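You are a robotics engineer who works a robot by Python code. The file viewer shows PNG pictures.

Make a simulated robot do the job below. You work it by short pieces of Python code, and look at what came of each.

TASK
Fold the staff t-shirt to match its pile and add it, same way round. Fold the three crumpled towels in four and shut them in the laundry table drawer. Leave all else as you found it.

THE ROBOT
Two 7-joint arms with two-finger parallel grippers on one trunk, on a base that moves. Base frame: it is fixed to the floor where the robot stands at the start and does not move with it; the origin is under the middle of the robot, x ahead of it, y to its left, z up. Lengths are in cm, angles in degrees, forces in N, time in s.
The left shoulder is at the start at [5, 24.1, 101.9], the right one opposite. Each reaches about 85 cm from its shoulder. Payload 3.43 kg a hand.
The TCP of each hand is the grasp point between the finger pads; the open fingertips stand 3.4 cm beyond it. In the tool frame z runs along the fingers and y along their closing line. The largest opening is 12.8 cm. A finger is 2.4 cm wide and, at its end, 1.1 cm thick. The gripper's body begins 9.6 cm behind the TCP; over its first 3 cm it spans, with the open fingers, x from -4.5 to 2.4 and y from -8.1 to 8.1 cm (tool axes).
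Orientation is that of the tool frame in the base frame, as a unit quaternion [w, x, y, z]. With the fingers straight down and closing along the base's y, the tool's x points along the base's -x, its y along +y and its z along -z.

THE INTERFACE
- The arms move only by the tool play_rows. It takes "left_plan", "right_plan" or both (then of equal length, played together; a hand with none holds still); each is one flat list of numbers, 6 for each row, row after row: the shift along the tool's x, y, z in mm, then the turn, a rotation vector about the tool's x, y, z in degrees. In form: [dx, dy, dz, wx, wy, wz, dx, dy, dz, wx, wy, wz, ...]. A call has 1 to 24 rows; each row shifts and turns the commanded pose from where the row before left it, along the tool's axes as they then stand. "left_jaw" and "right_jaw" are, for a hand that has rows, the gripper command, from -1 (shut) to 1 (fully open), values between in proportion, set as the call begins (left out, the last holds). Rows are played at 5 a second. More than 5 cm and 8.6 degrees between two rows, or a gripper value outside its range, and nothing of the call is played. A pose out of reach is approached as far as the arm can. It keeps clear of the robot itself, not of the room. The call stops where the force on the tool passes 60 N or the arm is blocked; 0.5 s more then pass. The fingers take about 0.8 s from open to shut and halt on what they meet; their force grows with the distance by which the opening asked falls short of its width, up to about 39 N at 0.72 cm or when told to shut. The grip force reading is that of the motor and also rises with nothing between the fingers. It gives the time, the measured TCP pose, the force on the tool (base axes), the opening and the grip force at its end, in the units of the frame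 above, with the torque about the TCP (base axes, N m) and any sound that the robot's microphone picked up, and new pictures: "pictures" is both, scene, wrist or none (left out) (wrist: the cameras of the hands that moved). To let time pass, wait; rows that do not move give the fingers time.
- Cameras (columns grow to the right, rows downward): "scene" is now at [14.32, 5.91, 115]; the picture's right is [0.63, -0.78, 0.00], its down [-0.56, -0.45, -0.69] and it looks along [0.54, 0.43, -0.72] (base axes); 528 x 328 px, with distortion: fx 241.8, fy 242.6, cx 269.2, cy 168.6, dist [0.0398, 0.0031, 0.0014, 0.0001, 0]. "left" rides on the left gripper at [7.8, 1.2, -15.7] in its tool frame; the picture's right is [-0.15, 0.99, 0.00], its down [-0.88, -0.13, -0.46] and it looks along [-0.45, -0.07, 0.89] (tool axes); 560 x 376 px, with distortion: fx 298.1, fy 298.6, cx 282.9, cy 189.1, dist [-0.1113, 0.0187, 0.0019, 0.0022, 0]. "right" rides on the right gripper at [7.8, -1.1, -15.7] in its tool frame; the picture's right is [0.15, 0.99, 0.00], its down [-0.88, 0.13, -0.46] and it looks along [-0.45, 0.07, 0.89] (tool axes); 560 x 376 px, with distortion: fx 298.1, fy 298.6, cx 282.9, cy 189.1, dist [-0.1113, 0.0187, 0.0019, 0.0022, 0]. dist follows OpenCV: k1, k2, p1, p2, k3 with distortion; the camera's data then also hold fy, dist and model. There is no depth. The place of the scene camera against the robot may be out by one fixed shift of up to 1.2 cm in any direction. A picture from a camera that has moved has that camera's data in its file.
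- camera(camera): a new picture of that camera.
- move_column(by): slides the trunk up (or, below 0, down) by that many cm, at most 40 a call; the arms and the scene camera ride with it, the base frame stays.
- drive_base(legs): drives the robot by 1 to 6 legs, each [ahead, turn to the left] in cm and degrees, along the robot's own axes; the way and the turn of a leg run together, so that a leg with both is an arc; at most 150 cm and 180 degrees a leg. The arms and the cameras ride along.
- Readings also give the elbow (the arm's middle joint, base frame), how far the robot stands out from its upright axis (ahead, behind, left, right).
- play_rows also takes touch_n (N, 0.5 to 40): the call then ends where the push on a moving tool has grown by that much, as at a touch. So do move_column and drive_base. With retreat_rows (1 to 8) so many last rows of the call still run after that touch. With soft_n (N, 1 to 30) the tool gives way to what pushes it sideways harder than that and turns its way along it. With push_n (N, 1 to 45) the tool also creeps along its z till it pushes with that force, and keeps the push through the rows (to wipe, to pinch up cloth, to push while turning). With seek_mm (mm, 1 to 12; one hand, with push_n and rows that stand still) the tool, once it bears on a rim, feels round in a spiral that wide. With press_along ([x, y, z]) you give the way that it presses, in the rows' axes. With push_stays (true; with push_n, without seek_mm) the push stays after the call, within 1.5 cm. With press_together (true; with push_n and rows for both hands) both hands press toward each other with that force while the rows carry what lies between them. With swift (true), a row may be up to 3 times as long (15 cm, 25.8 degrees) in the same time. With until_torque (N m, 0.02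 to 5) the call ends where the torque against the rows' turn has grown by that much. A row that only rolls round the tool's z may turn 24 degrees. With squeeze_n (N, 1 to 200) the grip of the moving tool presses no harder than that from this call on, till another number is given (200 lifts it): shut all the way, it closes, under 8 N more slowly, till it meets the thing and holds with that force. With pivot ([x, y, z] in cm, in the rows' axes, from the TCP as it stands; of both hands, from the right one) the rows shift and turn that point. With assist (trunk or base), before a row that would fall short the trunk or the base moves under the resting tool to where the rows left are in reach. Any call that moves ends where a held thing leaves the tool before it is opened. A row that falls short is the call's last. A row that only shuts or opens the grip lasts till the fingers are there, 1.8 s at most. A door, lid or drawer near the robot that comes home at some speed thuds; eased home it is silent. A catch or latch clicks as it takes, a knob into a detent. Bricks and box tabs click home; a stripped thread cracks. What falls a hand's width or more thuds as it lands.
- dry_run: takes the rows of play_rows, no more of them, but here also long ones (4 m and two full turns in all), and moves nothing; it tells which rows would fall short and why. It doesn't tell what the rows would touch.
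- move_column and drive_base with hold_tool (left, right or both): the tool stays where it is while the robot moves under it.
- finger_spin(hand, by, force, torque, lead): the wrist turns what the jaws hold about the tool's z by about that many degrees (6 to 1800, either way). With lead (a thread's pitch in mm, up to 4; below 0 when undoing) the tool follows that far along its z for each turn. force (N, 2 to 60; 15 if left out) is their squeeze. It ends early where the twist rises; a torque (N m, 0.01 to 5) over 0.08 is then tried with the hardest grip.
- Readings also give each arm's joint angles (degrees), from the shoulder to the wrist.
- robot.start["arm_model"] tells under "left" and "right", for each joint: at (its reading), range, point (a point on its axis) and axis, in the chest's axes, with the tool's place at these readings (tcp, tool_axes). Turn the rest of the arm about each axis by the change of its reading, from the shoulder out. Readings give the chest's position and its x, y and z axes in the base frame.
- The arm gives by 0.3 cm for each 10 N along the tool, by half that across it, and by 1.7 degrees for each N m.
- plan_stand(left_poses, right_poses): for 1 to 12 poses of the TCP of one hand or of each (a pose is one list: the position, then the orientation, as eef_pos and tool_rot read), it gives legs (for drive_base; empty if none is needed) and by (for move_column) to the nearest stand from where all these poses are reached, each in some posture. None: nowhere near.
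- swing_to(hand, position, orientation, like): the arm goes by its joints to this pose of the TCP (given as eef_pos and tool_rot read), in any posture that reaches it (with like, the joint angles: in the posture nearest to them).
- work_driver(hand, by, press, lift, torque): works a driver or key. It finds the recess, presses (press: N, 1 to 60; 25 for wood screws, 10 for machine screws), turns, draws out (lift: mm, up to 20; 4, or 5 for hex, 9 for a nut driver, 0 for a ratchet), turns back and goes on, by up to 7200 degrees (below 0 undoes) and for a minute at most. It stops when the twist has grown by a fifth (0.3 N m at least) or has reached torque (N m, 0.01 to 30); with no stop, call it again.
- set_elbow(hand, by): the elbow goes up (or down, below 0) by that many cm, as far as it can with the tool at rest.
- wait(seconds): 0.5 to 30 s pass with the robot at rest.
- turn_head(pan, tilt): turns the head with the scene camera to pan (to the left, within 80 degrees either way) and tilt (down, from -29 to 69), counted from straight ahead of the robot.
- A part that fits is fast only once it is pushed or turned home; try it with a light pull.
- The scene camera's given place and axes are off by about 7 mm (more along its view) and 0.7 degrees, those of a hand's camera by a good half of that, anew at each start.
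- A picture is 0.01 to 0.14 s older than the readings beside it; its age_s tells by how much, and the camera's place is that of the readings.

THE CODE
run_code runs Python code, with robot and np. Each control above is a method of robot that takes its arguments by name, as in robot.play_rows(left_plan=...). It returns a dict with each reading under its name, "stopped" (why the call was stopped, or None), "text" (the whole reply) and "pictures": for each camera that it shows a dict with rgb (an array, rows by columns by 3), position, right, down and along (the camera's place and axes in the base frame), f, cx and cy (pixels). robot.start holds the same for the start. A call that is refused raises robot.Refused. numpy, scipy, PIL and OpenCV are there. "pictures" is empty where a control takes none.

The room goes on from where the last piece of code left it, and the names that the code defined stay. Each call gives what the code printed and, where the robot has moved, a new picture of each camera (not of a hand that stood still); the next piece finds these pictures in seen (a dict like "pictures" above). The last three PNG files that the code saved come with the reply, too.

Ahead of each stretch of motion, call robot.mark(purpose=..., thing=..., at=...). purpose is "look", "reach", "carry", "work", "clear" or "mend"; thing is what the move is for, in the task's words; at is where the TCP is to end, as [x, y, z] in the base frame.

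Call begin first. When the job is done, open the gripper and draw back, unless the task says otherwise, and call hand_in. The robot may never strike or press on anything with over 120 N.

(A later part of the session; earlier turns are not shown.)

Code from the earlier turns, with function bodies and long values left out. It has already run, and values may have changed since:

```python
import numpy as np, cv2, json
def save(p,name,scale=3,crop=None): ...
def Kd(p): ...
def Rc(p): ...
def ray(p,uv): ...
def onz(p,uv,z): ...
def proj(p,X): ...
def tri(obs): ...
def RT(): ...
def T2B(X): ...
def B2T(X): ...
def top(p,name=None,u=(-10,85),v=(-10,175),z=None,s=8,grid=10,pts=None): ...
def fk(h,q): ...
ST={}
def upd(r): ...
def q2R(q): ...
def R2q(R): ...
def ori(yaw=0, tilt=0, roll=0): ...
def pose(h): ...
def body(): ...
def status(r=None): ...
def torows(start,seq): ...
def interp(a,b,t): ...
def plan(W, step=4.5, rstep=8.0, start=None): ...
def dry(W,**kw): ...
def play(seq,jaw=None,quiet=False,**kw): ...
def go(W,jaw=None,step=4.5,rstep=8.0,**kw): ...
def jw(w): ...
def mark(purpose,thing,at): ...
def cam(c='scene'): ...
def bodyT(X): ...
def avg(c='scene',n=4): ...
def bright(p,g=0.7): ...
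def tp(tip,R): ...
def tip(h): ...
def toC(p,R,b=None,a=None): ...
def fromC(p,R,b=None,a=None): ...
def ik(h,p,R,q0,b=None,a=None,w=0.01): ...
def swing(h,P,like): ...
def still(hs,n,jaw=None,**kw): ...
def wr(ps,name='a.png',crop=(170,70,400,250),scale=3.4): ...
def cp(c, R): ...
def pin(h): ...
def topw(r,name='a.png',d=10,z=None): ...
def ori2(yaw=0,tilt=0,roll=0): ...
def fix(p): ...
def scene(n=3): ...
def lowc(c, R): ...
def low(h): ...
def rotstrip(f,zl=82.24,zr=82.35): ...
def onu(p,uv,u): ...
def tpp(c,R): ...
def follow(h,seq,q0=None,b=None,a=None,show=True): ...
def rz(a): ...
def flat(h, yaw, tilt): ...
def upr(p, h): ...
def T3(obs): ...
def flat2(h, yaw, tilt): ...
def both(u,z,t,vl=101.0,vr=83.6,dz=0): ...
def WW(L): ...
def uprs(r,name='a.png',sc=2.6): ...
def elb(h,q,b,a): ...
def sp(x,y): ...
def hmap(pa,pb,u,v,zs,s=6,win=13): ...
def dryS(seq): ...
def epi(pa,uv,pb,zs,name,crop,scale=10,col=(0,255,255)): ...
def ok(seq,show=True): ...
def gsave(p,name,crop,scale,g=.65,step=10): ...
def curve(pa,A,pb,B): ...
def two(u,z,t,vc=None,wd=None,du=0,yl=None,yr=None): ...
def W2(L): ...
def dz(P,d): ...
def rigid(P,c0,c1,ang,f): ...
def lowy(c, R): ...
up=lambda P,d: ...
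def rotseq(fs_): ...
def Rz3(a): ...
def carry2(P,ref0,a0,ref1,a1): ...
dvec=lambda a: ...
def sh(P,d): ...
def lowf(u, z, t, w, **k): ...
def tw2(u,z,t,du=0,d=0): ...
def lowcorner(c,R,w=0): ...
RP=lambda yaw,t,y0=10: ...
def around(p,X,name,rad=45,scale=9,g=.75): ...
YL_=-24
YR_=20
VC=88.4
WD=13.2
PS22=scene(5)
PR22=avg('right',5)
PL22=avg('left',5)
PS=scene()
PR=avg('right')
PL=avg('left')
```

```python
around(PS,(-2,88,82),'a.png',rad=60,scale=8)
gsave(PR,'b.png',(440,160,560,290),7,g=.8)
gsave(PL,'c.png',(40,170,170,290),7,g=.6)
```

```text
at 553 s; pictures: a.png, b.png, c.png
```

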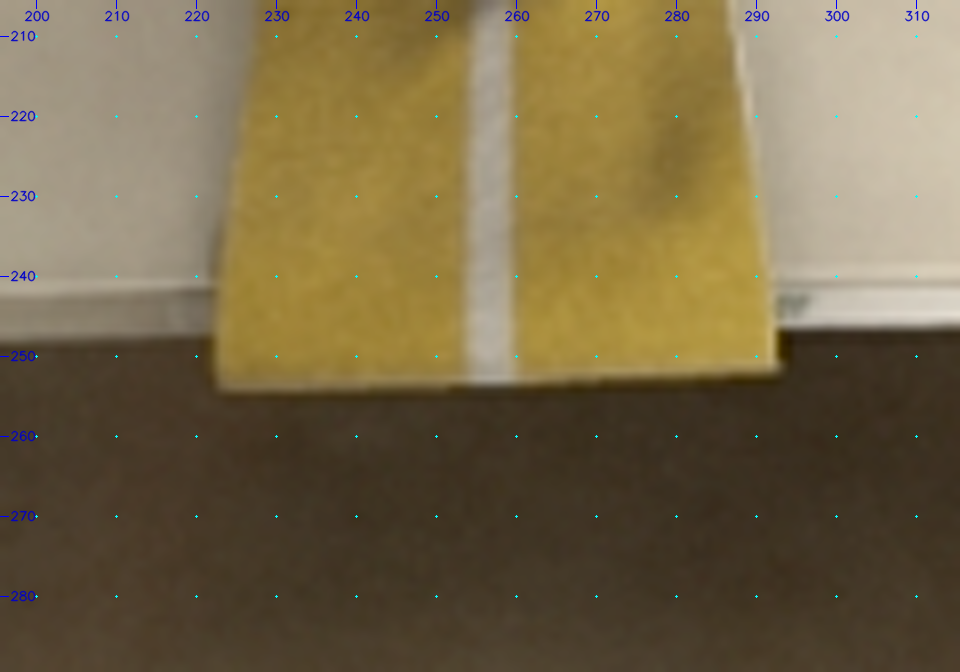

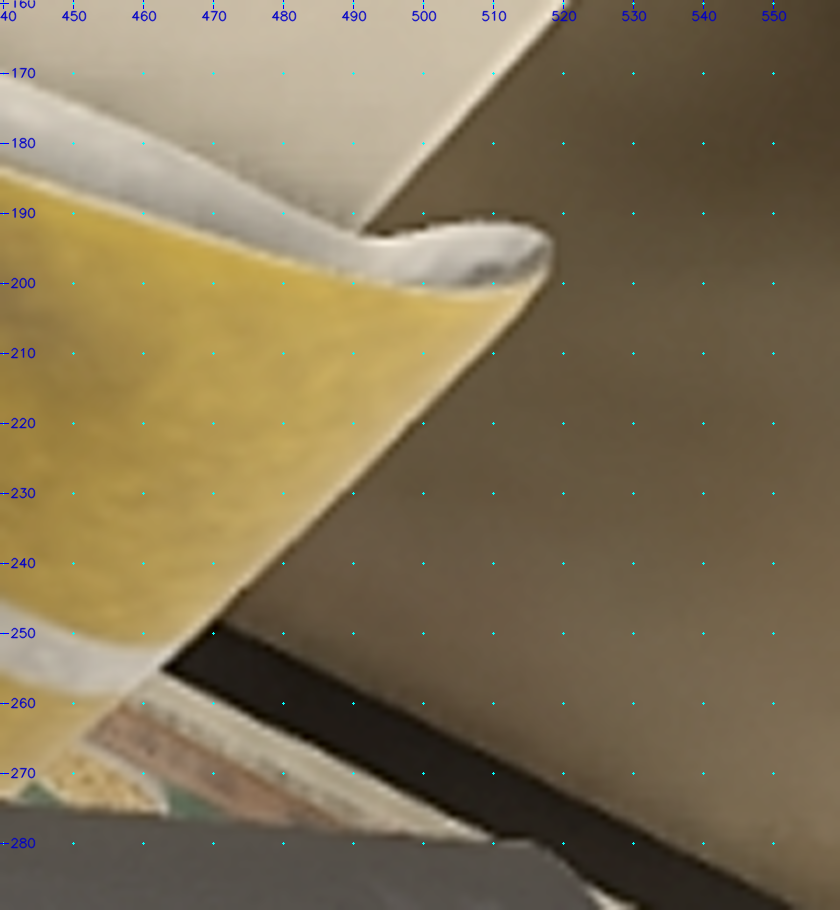

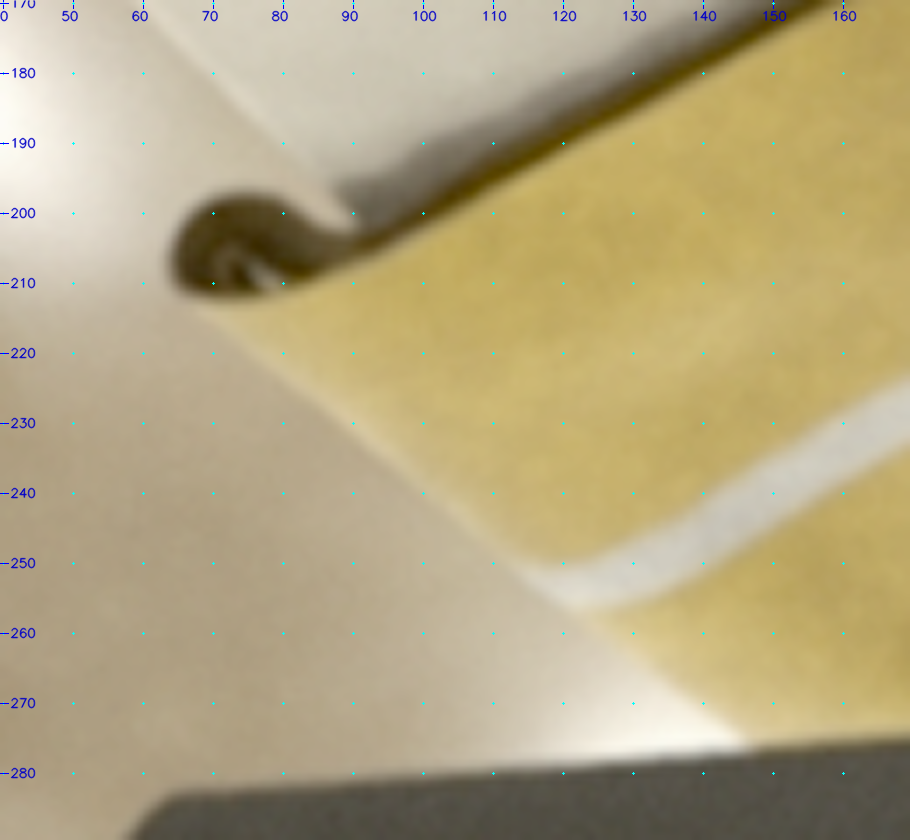

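```python
print(T3([(PS,(293,251)),(PR,(518,196))]))
print(T3([(PS,(222.5,253.5)),(PL,(64,207))]))
def onv(p,uv,v):
    r=ray(p,uv)@RT();o=B2T(p['position']);return o+r*((v-o[1])/r[:,1])[:,None]
print(onv(PL,[(64,207),(75,197),(72,212.5),(90,202.5),(90,207)],96.2))
print(onv(PR,[(518,196),(509,191),(507,202),(491,193),(491,199.5)],79.9))
# candidate path
VCy=88.0
R90=flat2('R',10,90)
print(R90, flat2('R',20,26))
```

```text
(array([-1.9 , 79.25, 80.47]), [0.19, 0.19])
(array([-2. , 96. , 80.4]), [0.03, 0.03])
[[-1.82 96.2  80.71]
 [-0.69 96.2  80.13]
 [-1.08 96.2  81.93]
 [ 0.68 96.2  81.85]
 [ 0.63 96.2  82.4 ]]
[[-2.63 79.9  79.13]
 [-1.76 79.9  79.02]
 [-1.52 79.9  80.78]
 [-0.03 79.9  80.57]
 [-0.04 79.9  81.48]]
[[ 0.17 -0.    0.98]
 [-0.98 -0.    0.17]
 [ 0.   -1.   -0.  ]] [[ 0.15 -0.9   0.41]
 [-0.94 -0.    0.34]
 [-0.31 -0.44 -0.84]]
at 553 s; pictures: none, as the robot has not moved
```

```python
def lf1(u,v,z,t,w,yaw=10):
    s=np.sin(np.radians(t));c=np.cos(np.radians(t))
    return tp([u+c*w/2,v,z+s*w/2],flat2('R',yaw,t))
Wp=[tp([4,80.5,92],flat2('R',16,48)),tp([-4,85,87.5],flat2('R',12,74)),lf1(-5.5,87.1,79.3,92,4.4)]
seq=plan({'R':Wp})
for P in seq['R']: print(P[0]+3.4*P[1][:,2])
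seq2=plan({'R':[lf1(-0.7,87.9,79.3,93,4.4)]},step=1.5,start={'R':Wp[-1]})
if ok({'R':seq['R']+seq2['R']}):
    mark('reach','yellow towel, folded: its crease',seq2['R'][-1][0])
    r=play(seq,jaw={'R':jw(4.4)},squeeze_n=200,pictures='both')
    PS=scene();around(PS,(-2,88,82),'a.png',rad=60,scale=8);save(avg('right'),'b.png',2.2);save(avg('left'),'c.png',2.2)
```

```text
[11.83 78.72 91.28]
[ 7.93 79.61 91.62]
[ 4.  80.5 92. ]
[ 2.05 81.63 90.84]
[ 0.07 82.75 89.71]
[-1.94 83.87 88.59]
[-4.  85.  87.5]
[-4.49 85.7  85.49]
[-5.01 86.4  83.49]
[-5.58 87.1  81.5 ]
DRY(14): every row is in reach
t=556.0 body [-50.26  87.42 118.18] hd -1.6
 L [ 14.38 100.39  93.84] z[ 0.4  -0.41 -0.82] y[ 0.9  -0.    0.44] F[ 1.3 -0.9 -0.5] w2.17 g0.0 q[ 55  25 -37  78  57 -78 -65]
 R [-8.9  86.59 81.33] z[0.98 0.17 0.04] y[ 0.04  0.   -1.  ] F[ 4.54  5.24 -5.9 ] w4.43 g0.1 q[  42   14 -118   94  -56  -96   25]
 right joints allow a turn about the tool's z of: [150.0, -210.0]
at 556 s; pictures: scene, right, a.png, b.png, c.png
```

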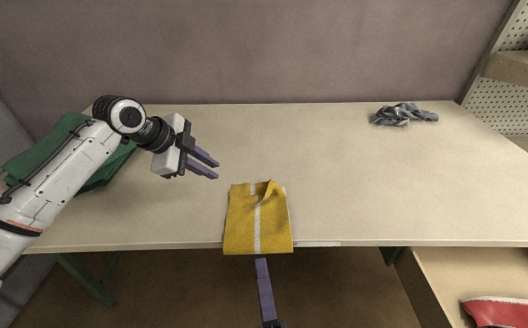

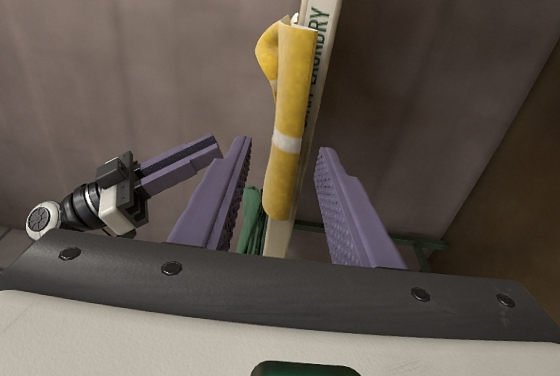

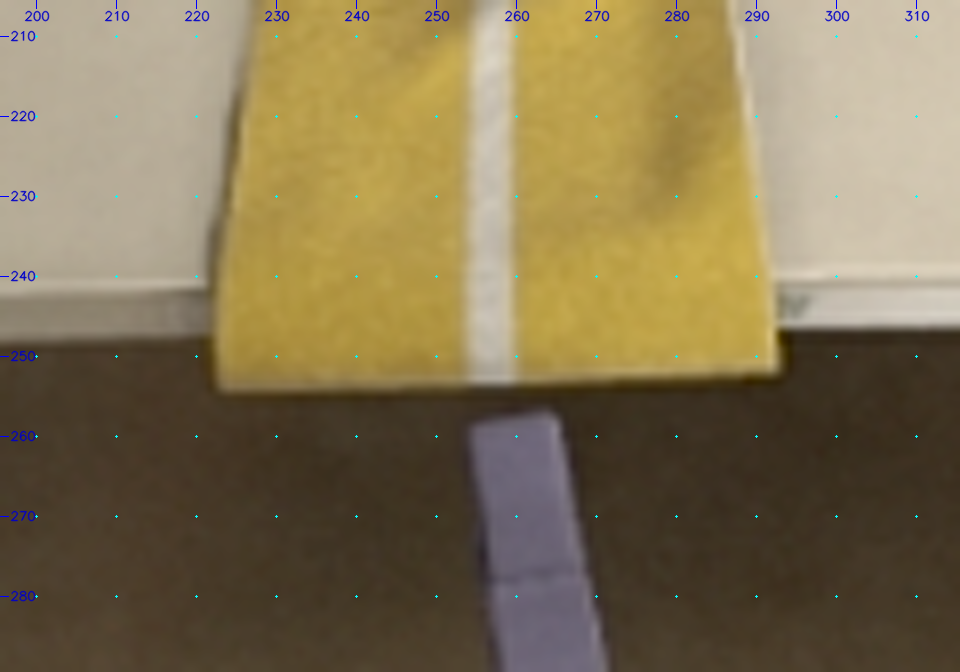

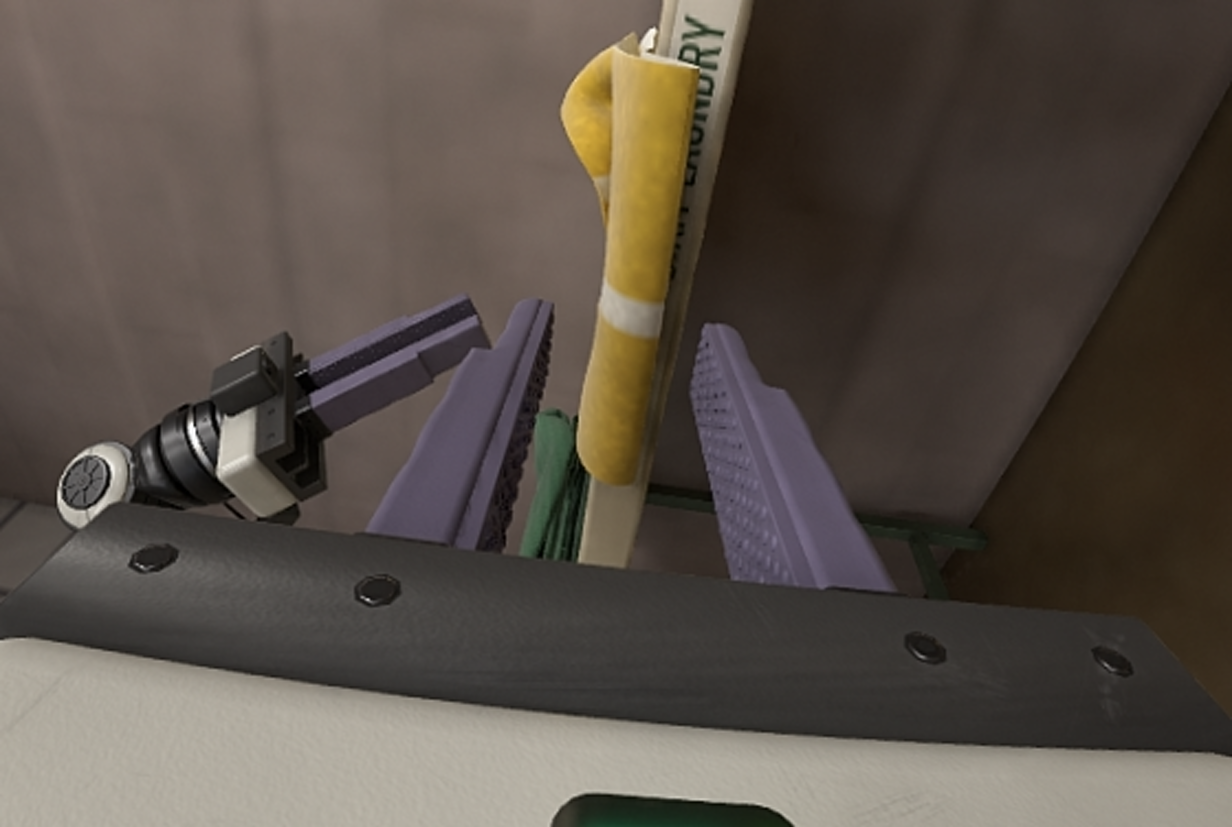

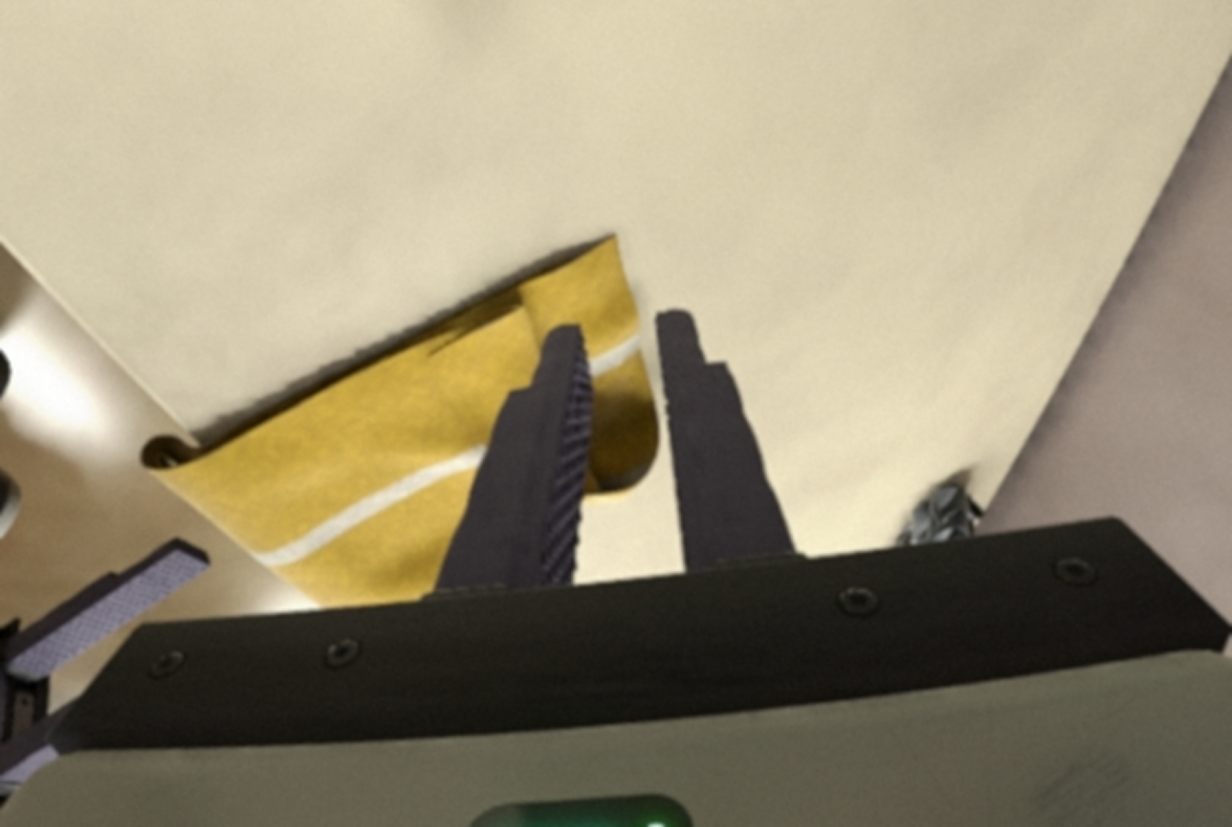

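```python
seq=plan({'R':[lf1(-2.2,87.7,79.2,93,4.4),lf1(-0.75,87.9,79.5,93,4.4),lf1(-0.7,87.9,81.7,91,4.4)]},step=1.7)
if ok(seq):
    mark('reach','yellow towel, folded: its crease',seq['R'][-1][0])
    r=play(seq,touch_n=10,pictures='none')
    PS=scene();PR=avg('right');PL=avg('left');around(PS,(-2,88,82),'a.png',rad=60,scale=8);gsave(PR,'b.png',(170,0,400,260),3.6,g=.9);gsave(PL,'c.png',(30,160,190,290),6,g=.8)
```

```text
DRY(5): every row is in reach
t=559.2 body [-50.26  87.42 118.12] hd -1.6
 L [ 14.38 100.4   93.83] z[ 0.4  -0.41 -0.82] y[ 0.9  -0.    0.44] F[ 1.48 -0.64 -0.8 ] w2.17 g0.0 q[ 55  25 -37  78  57 -78 -65]
 R [-4.15 87.3  83.85] z[0.98 0.17 0.02] y[ 0.02 -0.01 -1.  ] F[ 3.35  5.07 -6.2 ] w4.43 g0.0 q[  47   15 -114   95  -50  -90   23]
 right joints allow a turn about the tool's z of: [160.0, -220.0]
at 559 s; pictures: scene, right, a.png, b.png, c.png
```

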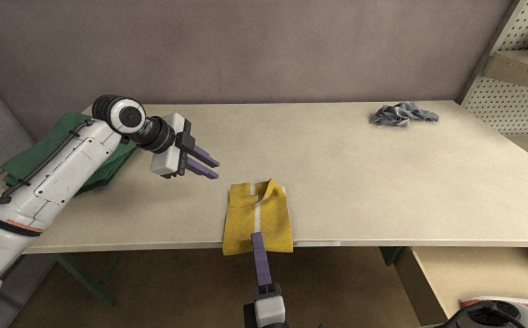

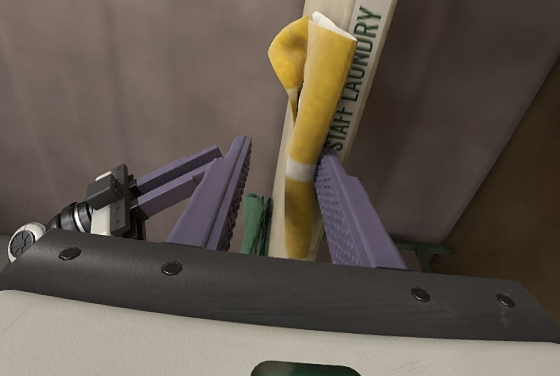

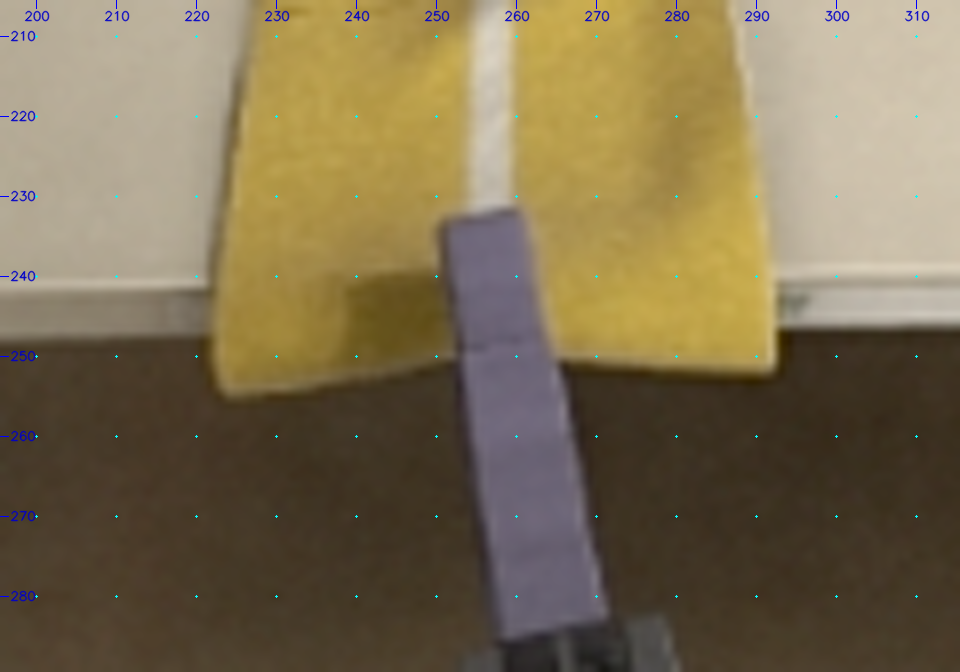

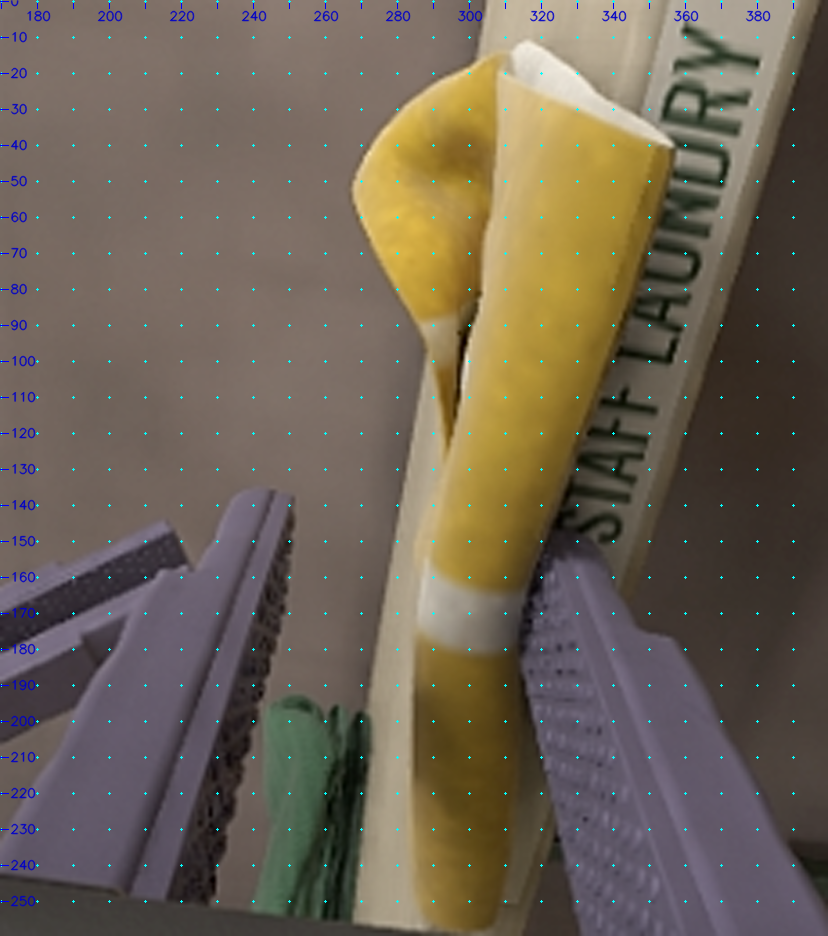

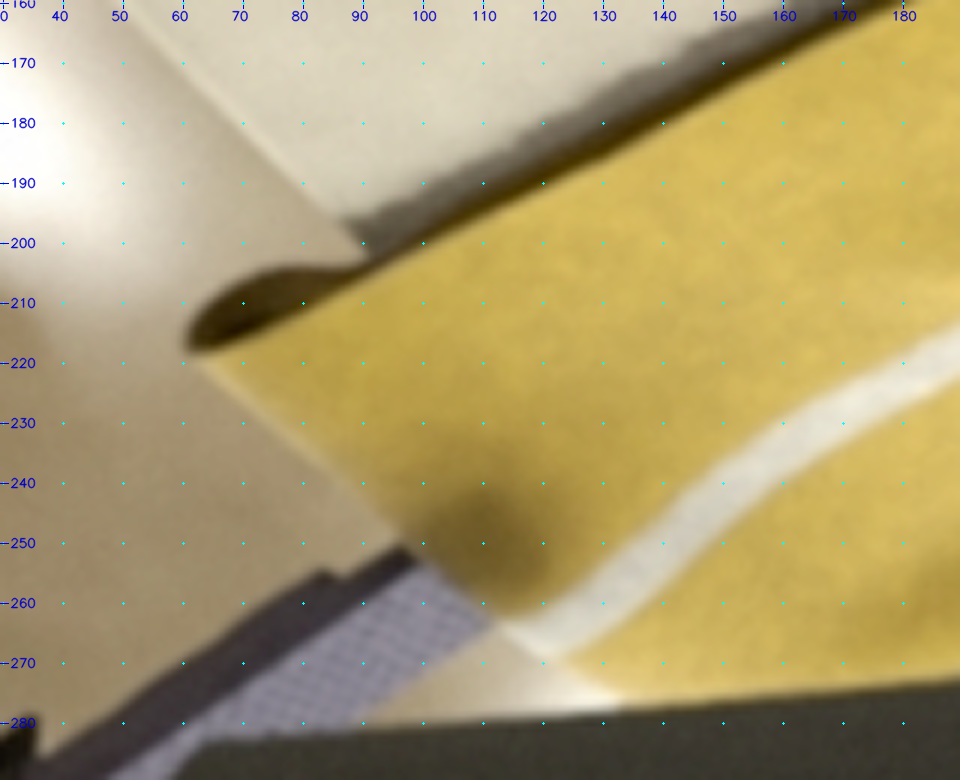

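```python
P=tp([-0.55,87.95,82.3],flat2('R',10,90))
seq=plan({'R':[P]},step=0.2)
print(len(seq['R']))
mark('work','yellow towel, folded: grip its crease',P[0])
r=play(seq,jaw={'R':-1},squeeze_n=16,pictures='none')
if ST['right_gripper_width']>0.6: r=still('R',3)
PS=scene();PR=avg('right');PL=avg('left');around(PS,(-2,88,82),'a.png',rad=60,scale=8);gsave(PR,'b.png',(170,0,400,260),3.6,g=.9);gsave(PL,'c.png',(30,160,190,290),6,g=.8)
```

```text
8
t=561.3 body [-50.26  87.42 118.12] hd -1.6
 L [ 14.37 100.4   93.81] z[ 0.4  -0.41 -0.82] y[ 0.9  -0.    0.44] F[ 1.23 -0.77 -0.7 ] w2.17 g0.0 q[ 55  25 -37  78  57 -78 -65]
 R [-3.81 87.34 82.27] z[ 0.99  0.17 -0.01] y[-0.01  0.   -1.  ] F[ 2.76  3.78 -5.1 ] w1.43 g7.2 q[  46   14 -114   92  -50  -88   25]
 right joints allow a turn about the tool's z of: [160.0, -220.0]
t=562.0 body [-50.26  87.42 118.12] hd -1.6
 L [ 14.37 100.41  93.81] z[ 0.4  -0.41 -0.82] y[ 0.9  -0.    0.44] F[ 1.42 -0.83 -0.6 ] w2.17 g0.1 q[ 55  25 -37  78  57 -78 -65]
 R [-3.83 87.34 82.32] z[ 0.99  0.17 -0.01] y[-0.01  0.   -1.  ] F[ 3.02  3.6  -5.2 ] w1.35 g16.3 q[  46   14 -114   93  -50  -88   25]
 right joints allow a turn about the tool's z of: [160.0, -220.0]
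at 562 s; pictures: scene, right, a.png, b.png, c.png
```

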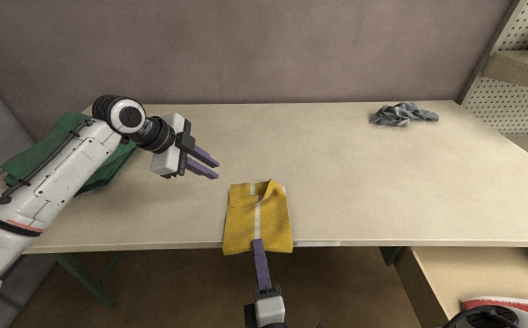

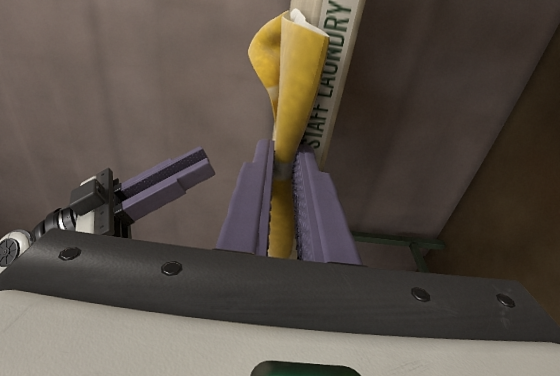

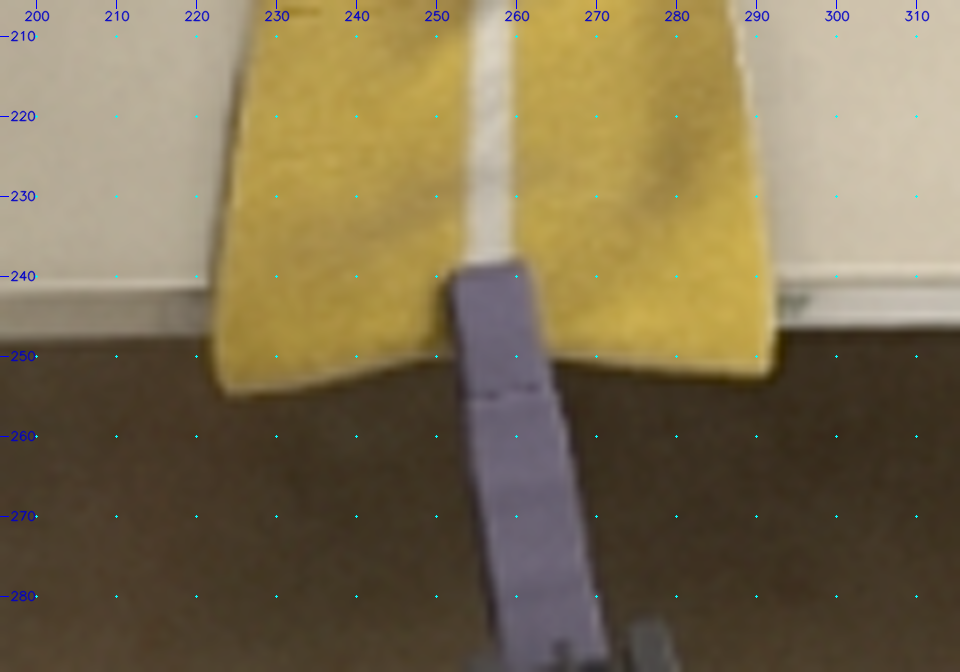

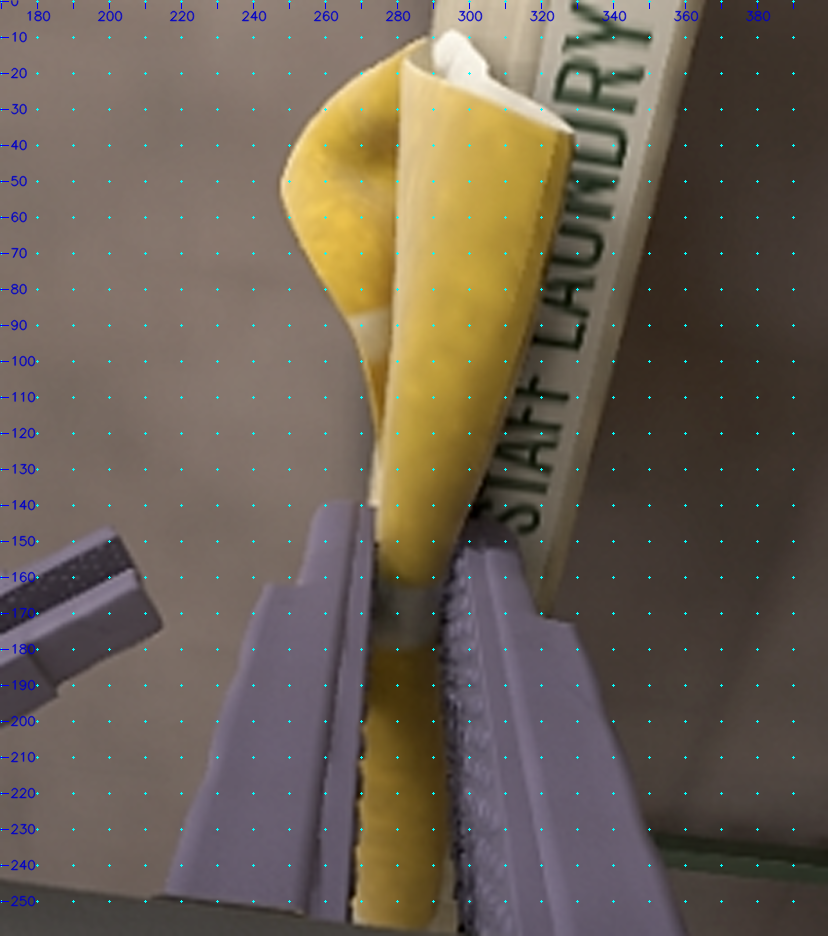

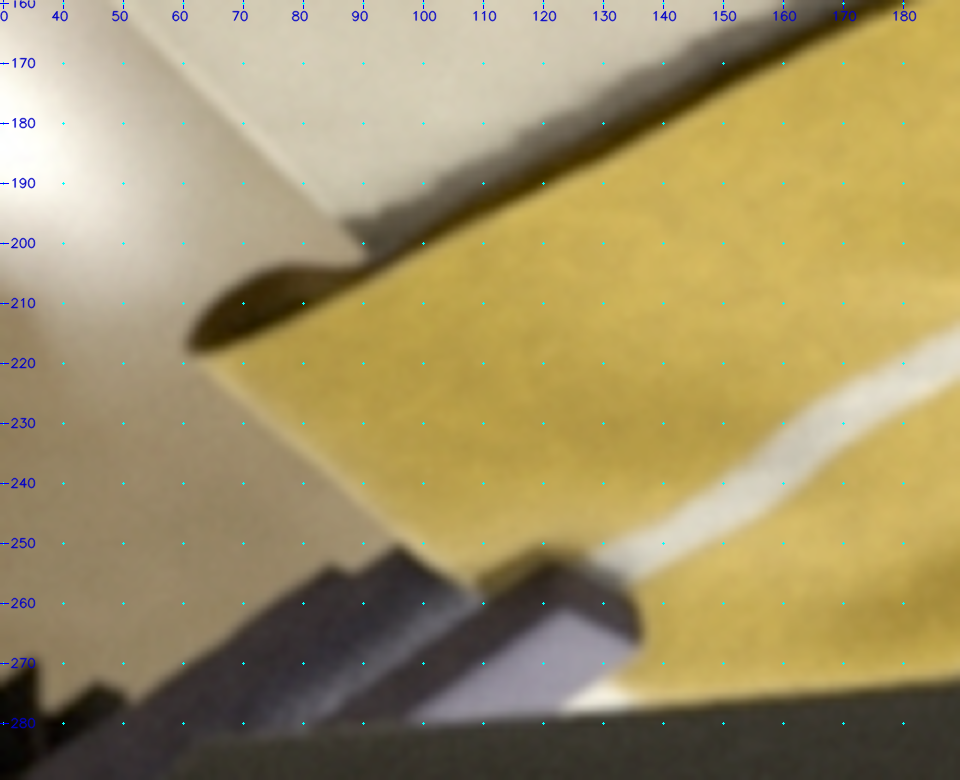

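```python
r=still('R',3,jaw=-1,squeeze_n=200,pictures='none')
PS=scene();PR=avg('right');PL=avg('left');around(PS,(-2,88,82),'a.png',rad=60,scale=8);gsave(PR,'b.png',(170,0,400,260),3.6,g=.9)
```

```text
t=563.2 body [-50.26  87.42 118.12] hd -1.6
 L [ 14.37 100.41  93.81] z[ 0.4  -0.41 -0.82] y[0.9  0.   0.44] F[ 1.33 -0.8  -0.6 ] w2.17 g0.1 q[ 55  25 -37  78  57 -78 -65]
 R [-3.82 87.32 82.32] z[ 0.98  0.18 -0.01] y[-0.01  0.01 -1.  ] F[ 1.66  3.58 -6.4 ] w1.12 g39.3 q[  46   14 -114   93  -50  -88   25]
 right joints allow a turn about the tool's z of: [160.0, -220.0]
at 563 s; pictures: scene, a.png, b.png
```

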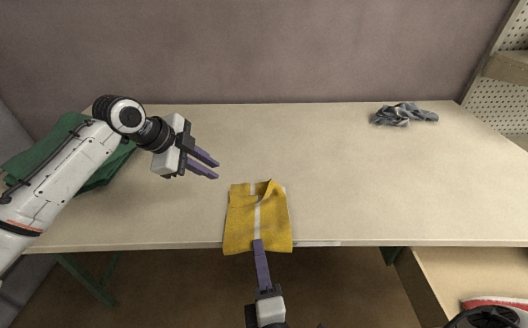

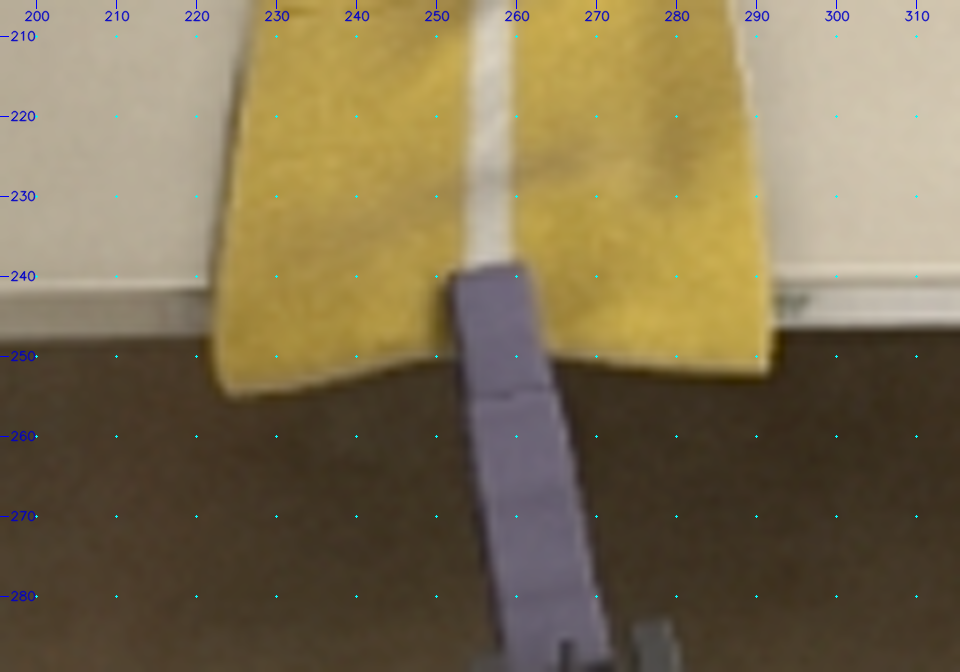

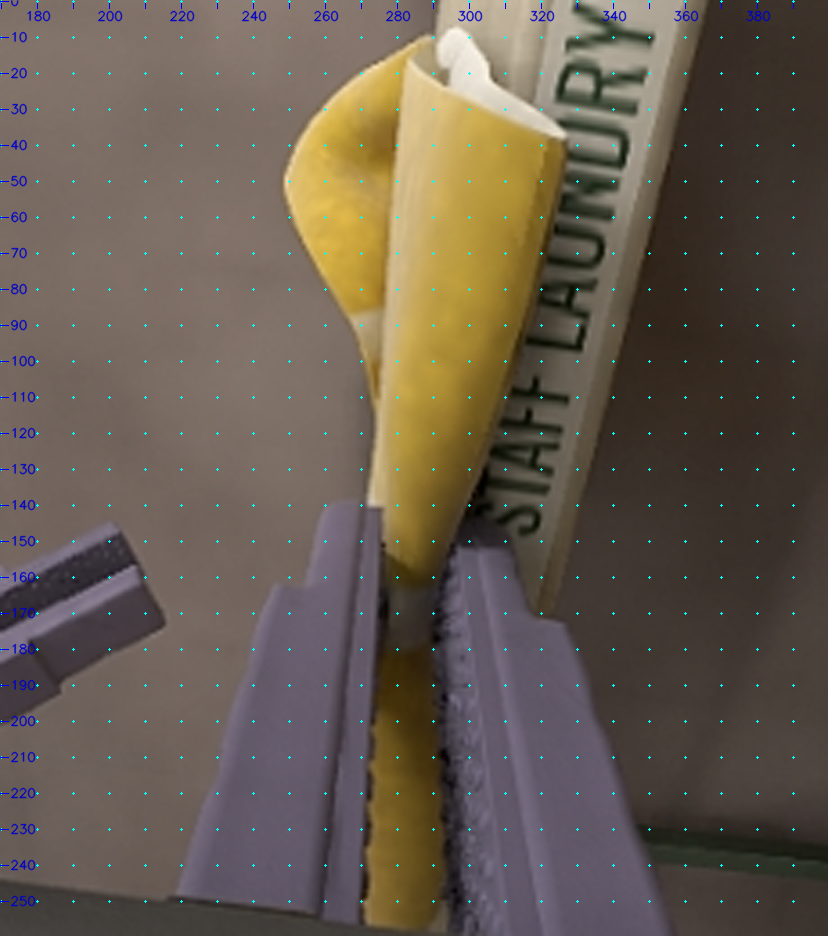

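```python
P1=lf1(-0.45,88.3,81.9,80,2.6)
P2=lf1(-0.15,89.0,82.7,56,2.6)
seq=plan({'R':[P1,P2]},step=1.2,rstep=7)
if ok(seq):
    mark('mend','yellow towel, folded: grip all four layers',P2[0])
    r=play(seq,jaw={'R':jw(2.6)},pictures='none')
    PS=scene();PR=avg('right');PL=avg('left');around(PS,(-2,88,82),'a.png',rad=60,scale=8);gsave(PR,'b.png',(170,0,400,260),3.6,g=.9);gsave(PL,'c.png',(30,160,190,290),6,g=.8)
```

```text
DRY(6): every row is in reach
t=564.9 body [-50.26  87.41 118.11] hd -1.6
 L [ 14.37 100.41  93.81] z[ 0.4  -0.41 -0.82] y[ 0.9  -0.    0.44] F[ 1.2  -0.87 -1.  ] w2.17 g0.1 q[ 55  25 -37  78  57 -78 -65]
 R [-2.17 88.42 85.66] z[ 0.81  0.17 -0.55] y[-0.56 -0.   -0.83] F[ 2.13  3.03 -5.  ] w2.62 g0.0 q[ 57  19 -96 111  -2 -81   4]
 right joints allow a turn about the tool's z of: [160.0, -240.0]
at 565 s; pictures: scene, right, a.png, b.png, c.png
```

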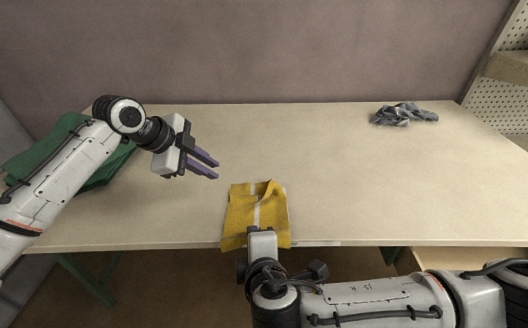

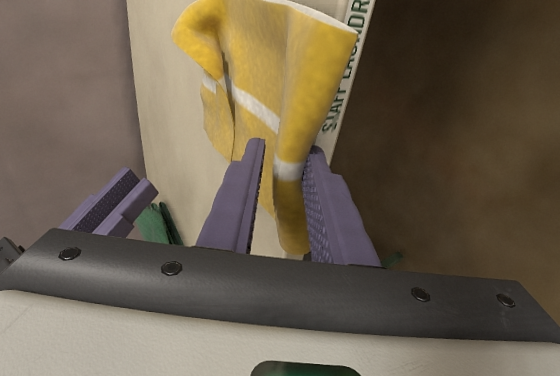

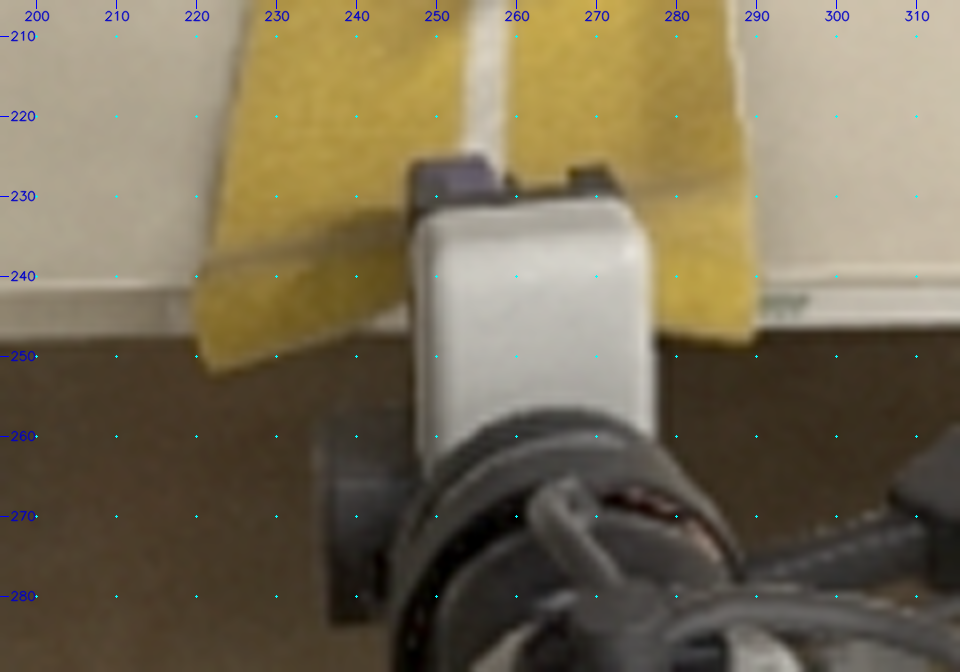

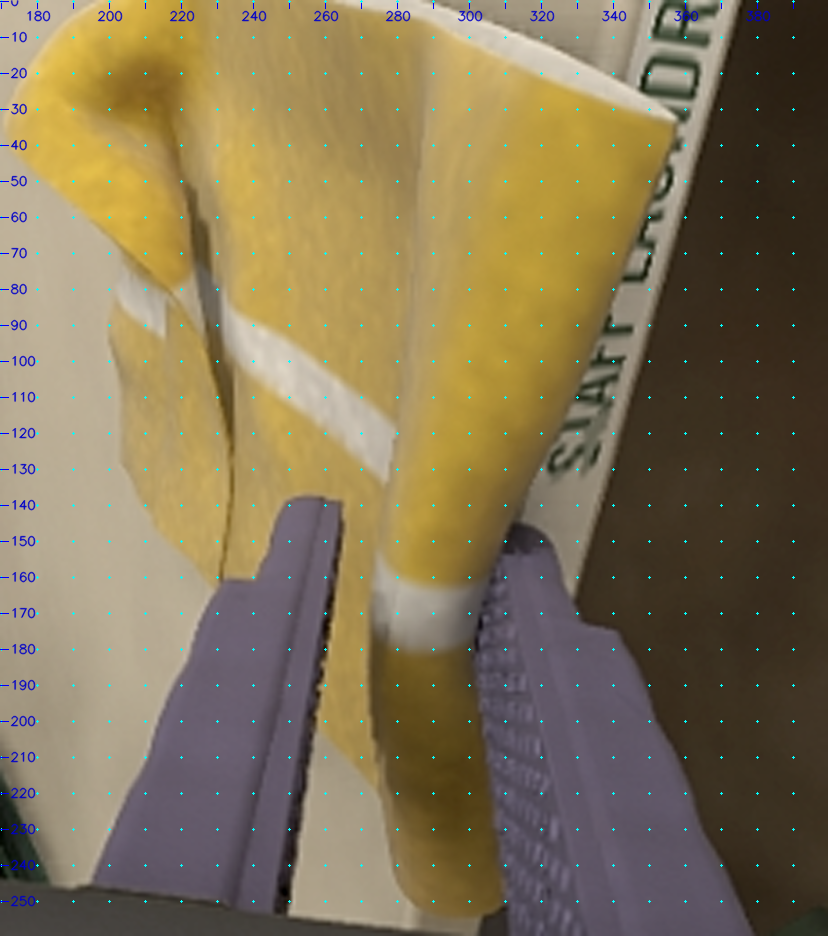

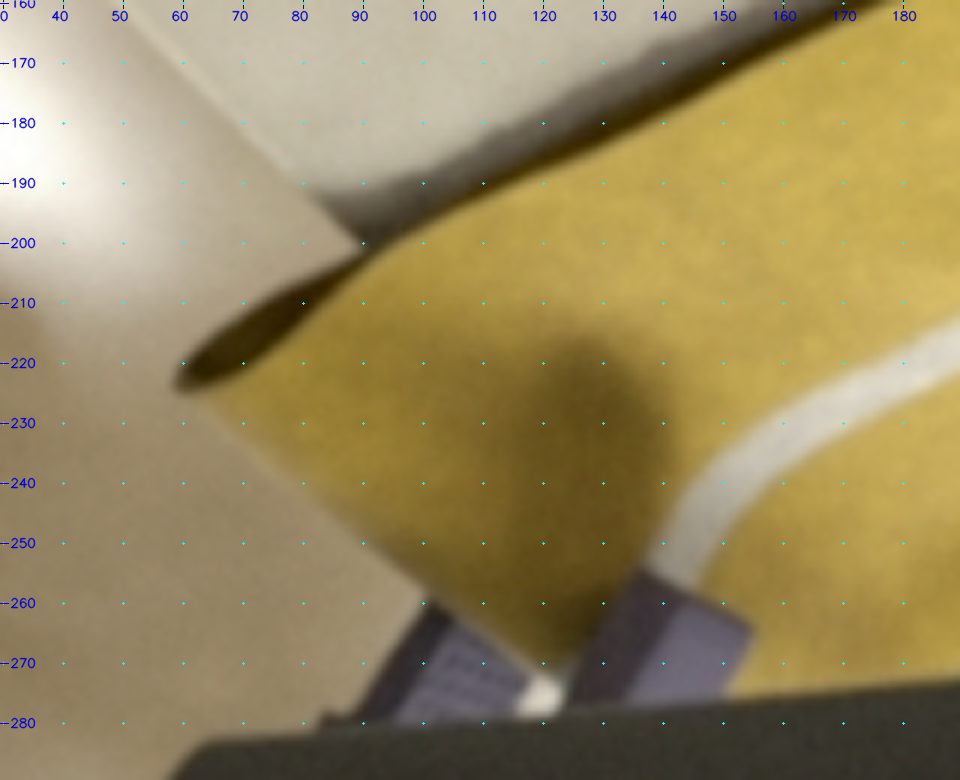

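```python
P=tp([0.1,89.0,83.1],flat2('R',10,54))
seq=plan({'R':[P]},step=0.25)
r=play(seq,jaw={'R':-1},pictures='none')
if ST['right_grip_force']<30: r=still('R',2)
PS=scene();PR=avg('right');PL=avg('left');gsave(PR,'b.png',(170,0,400,260),3.6,g=.9);gsave(PL,'c.png',(30,160,190,290),6,g=.8)
```

```text
t=565.8 body [-50.26  87.41 118.11] hd -1.6
 L [ 14.37 100.41  93.81] z[ 0.4  -0.41 -0.82] y[ 0.9  -0.    0.44] F[ 1.3 -0.9 -0.9] w2.17 g0.0 q[ 55  25 -37  78  57 -78 -65]
 R [-2.66 88.48 85.02] z[ 0.8   0.17 -0.57] y[-0.58  0.   -0.81] F[ 1.63  2.03 -4.6 ] w1.02 g38.9 q[ 56  19 -95 111  -1 -82   5]
 right joints allow a turn about the tool's z of: [160.0, -240.0]
at 566 s; pictures: scene, right, b.png, c.png
```

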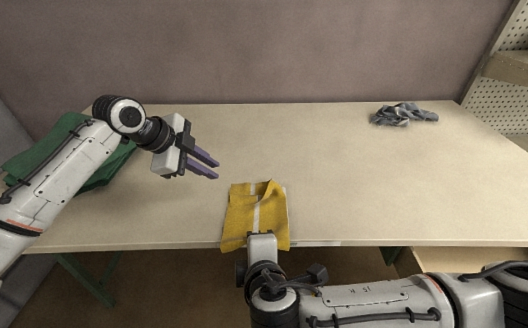

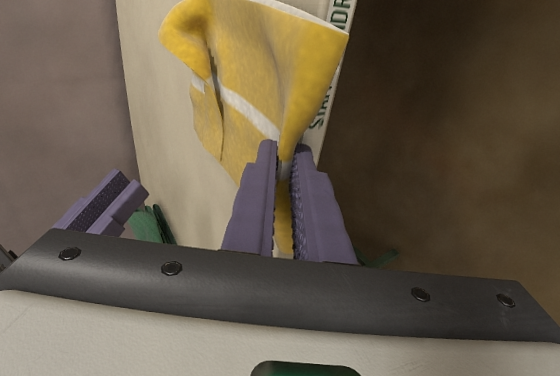

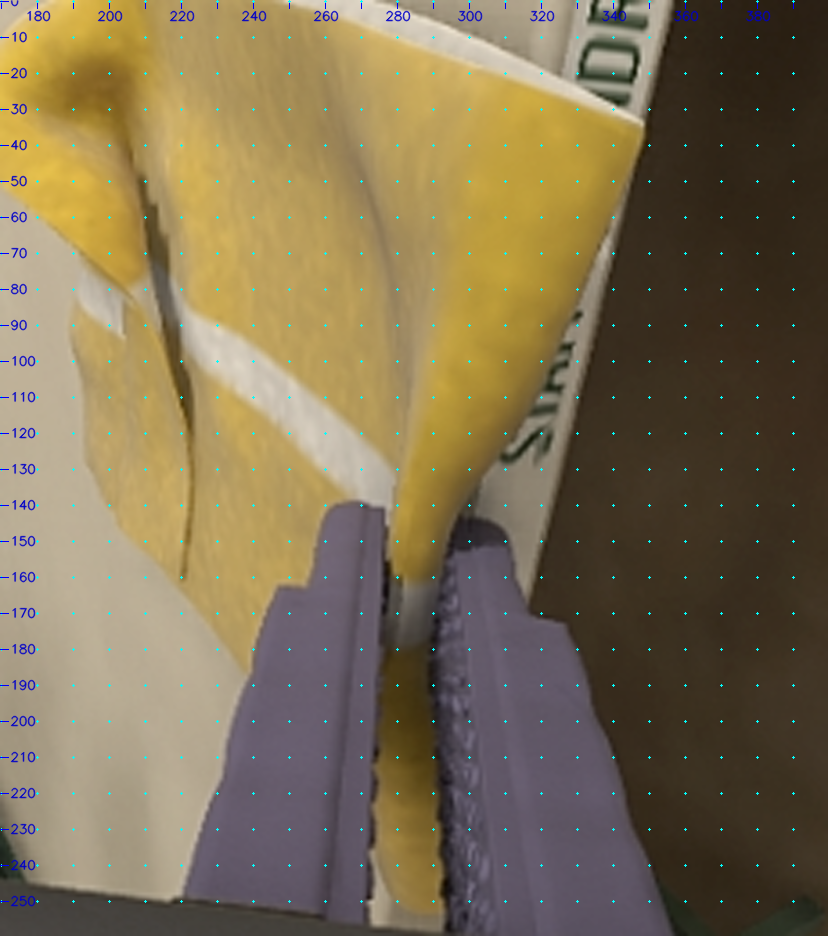

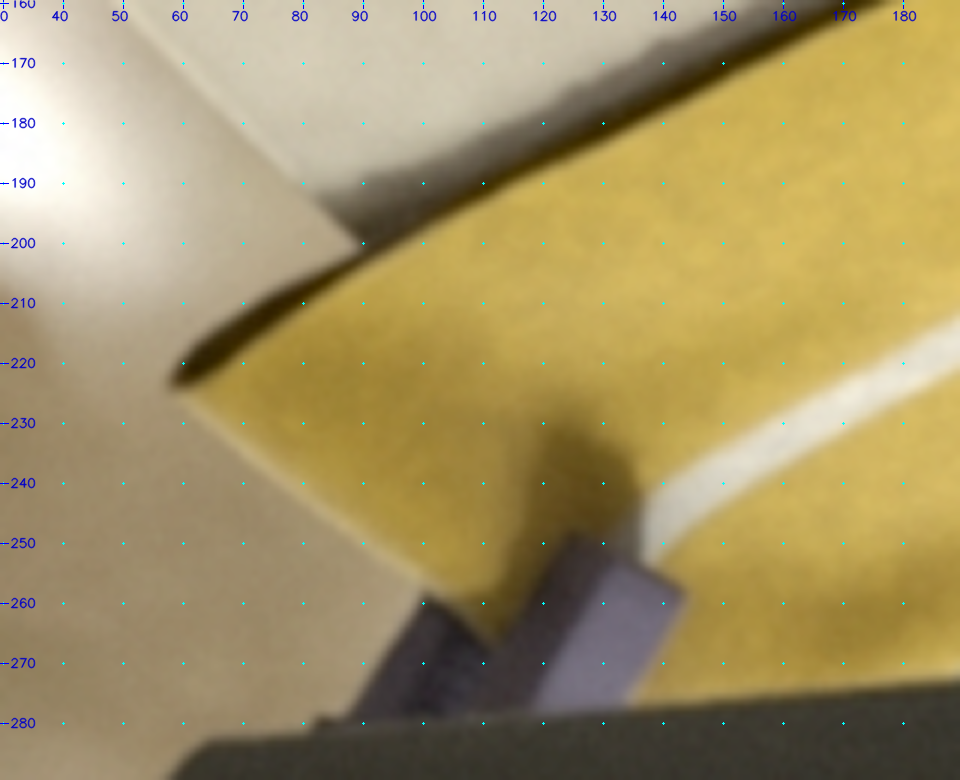

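```python
seq=plan({'R':[tp([1.5,87.5,89],RP(0,60)),tp([6,85.5,98],RP(0,66)),tp([10,82,107],RP(-4,66))]},step=2.6)
if ok(seq):
    mark('carry','yellow towel, folded: to the drawer',seq['R'][-1][0])
    r=play(seq,pictures='none')
    PS=scene();PR=avg('right');PL=avg('left');save(PS,'a.png',3.2,(120,40,440,290));save(bright(PR,.8),'b.png',2);save(bright(PL,.7),'c.png',2)
```

```text
DRY(11): every row is in reach
t=568.6 body [-50.26  87.41 118.22] hd -1.6
 L [ 14.37 100.4   93.79] z[ 0.4  -0.41 -0.82] y[0.9  0.   0.44] F[ 1.3 -0.9 -0.4] w2.17 g0.0 q[ 55  25 -37  78  57 -78 -65]
 R [  7.04  81.5  108.43] z[ 0.91  0.11 -0.41] y[-0.41  0.02 -0.91] F[ 2.6   4.66 -5.3 ] w1.01 g39.2 q[ 79  29 -78 117  20 -84  -9]
 right joints allow a turn about the tool's z of: [210.0, -230.0]
at 572 s; pictures: scene, right, a.png, b.png, c.png
```

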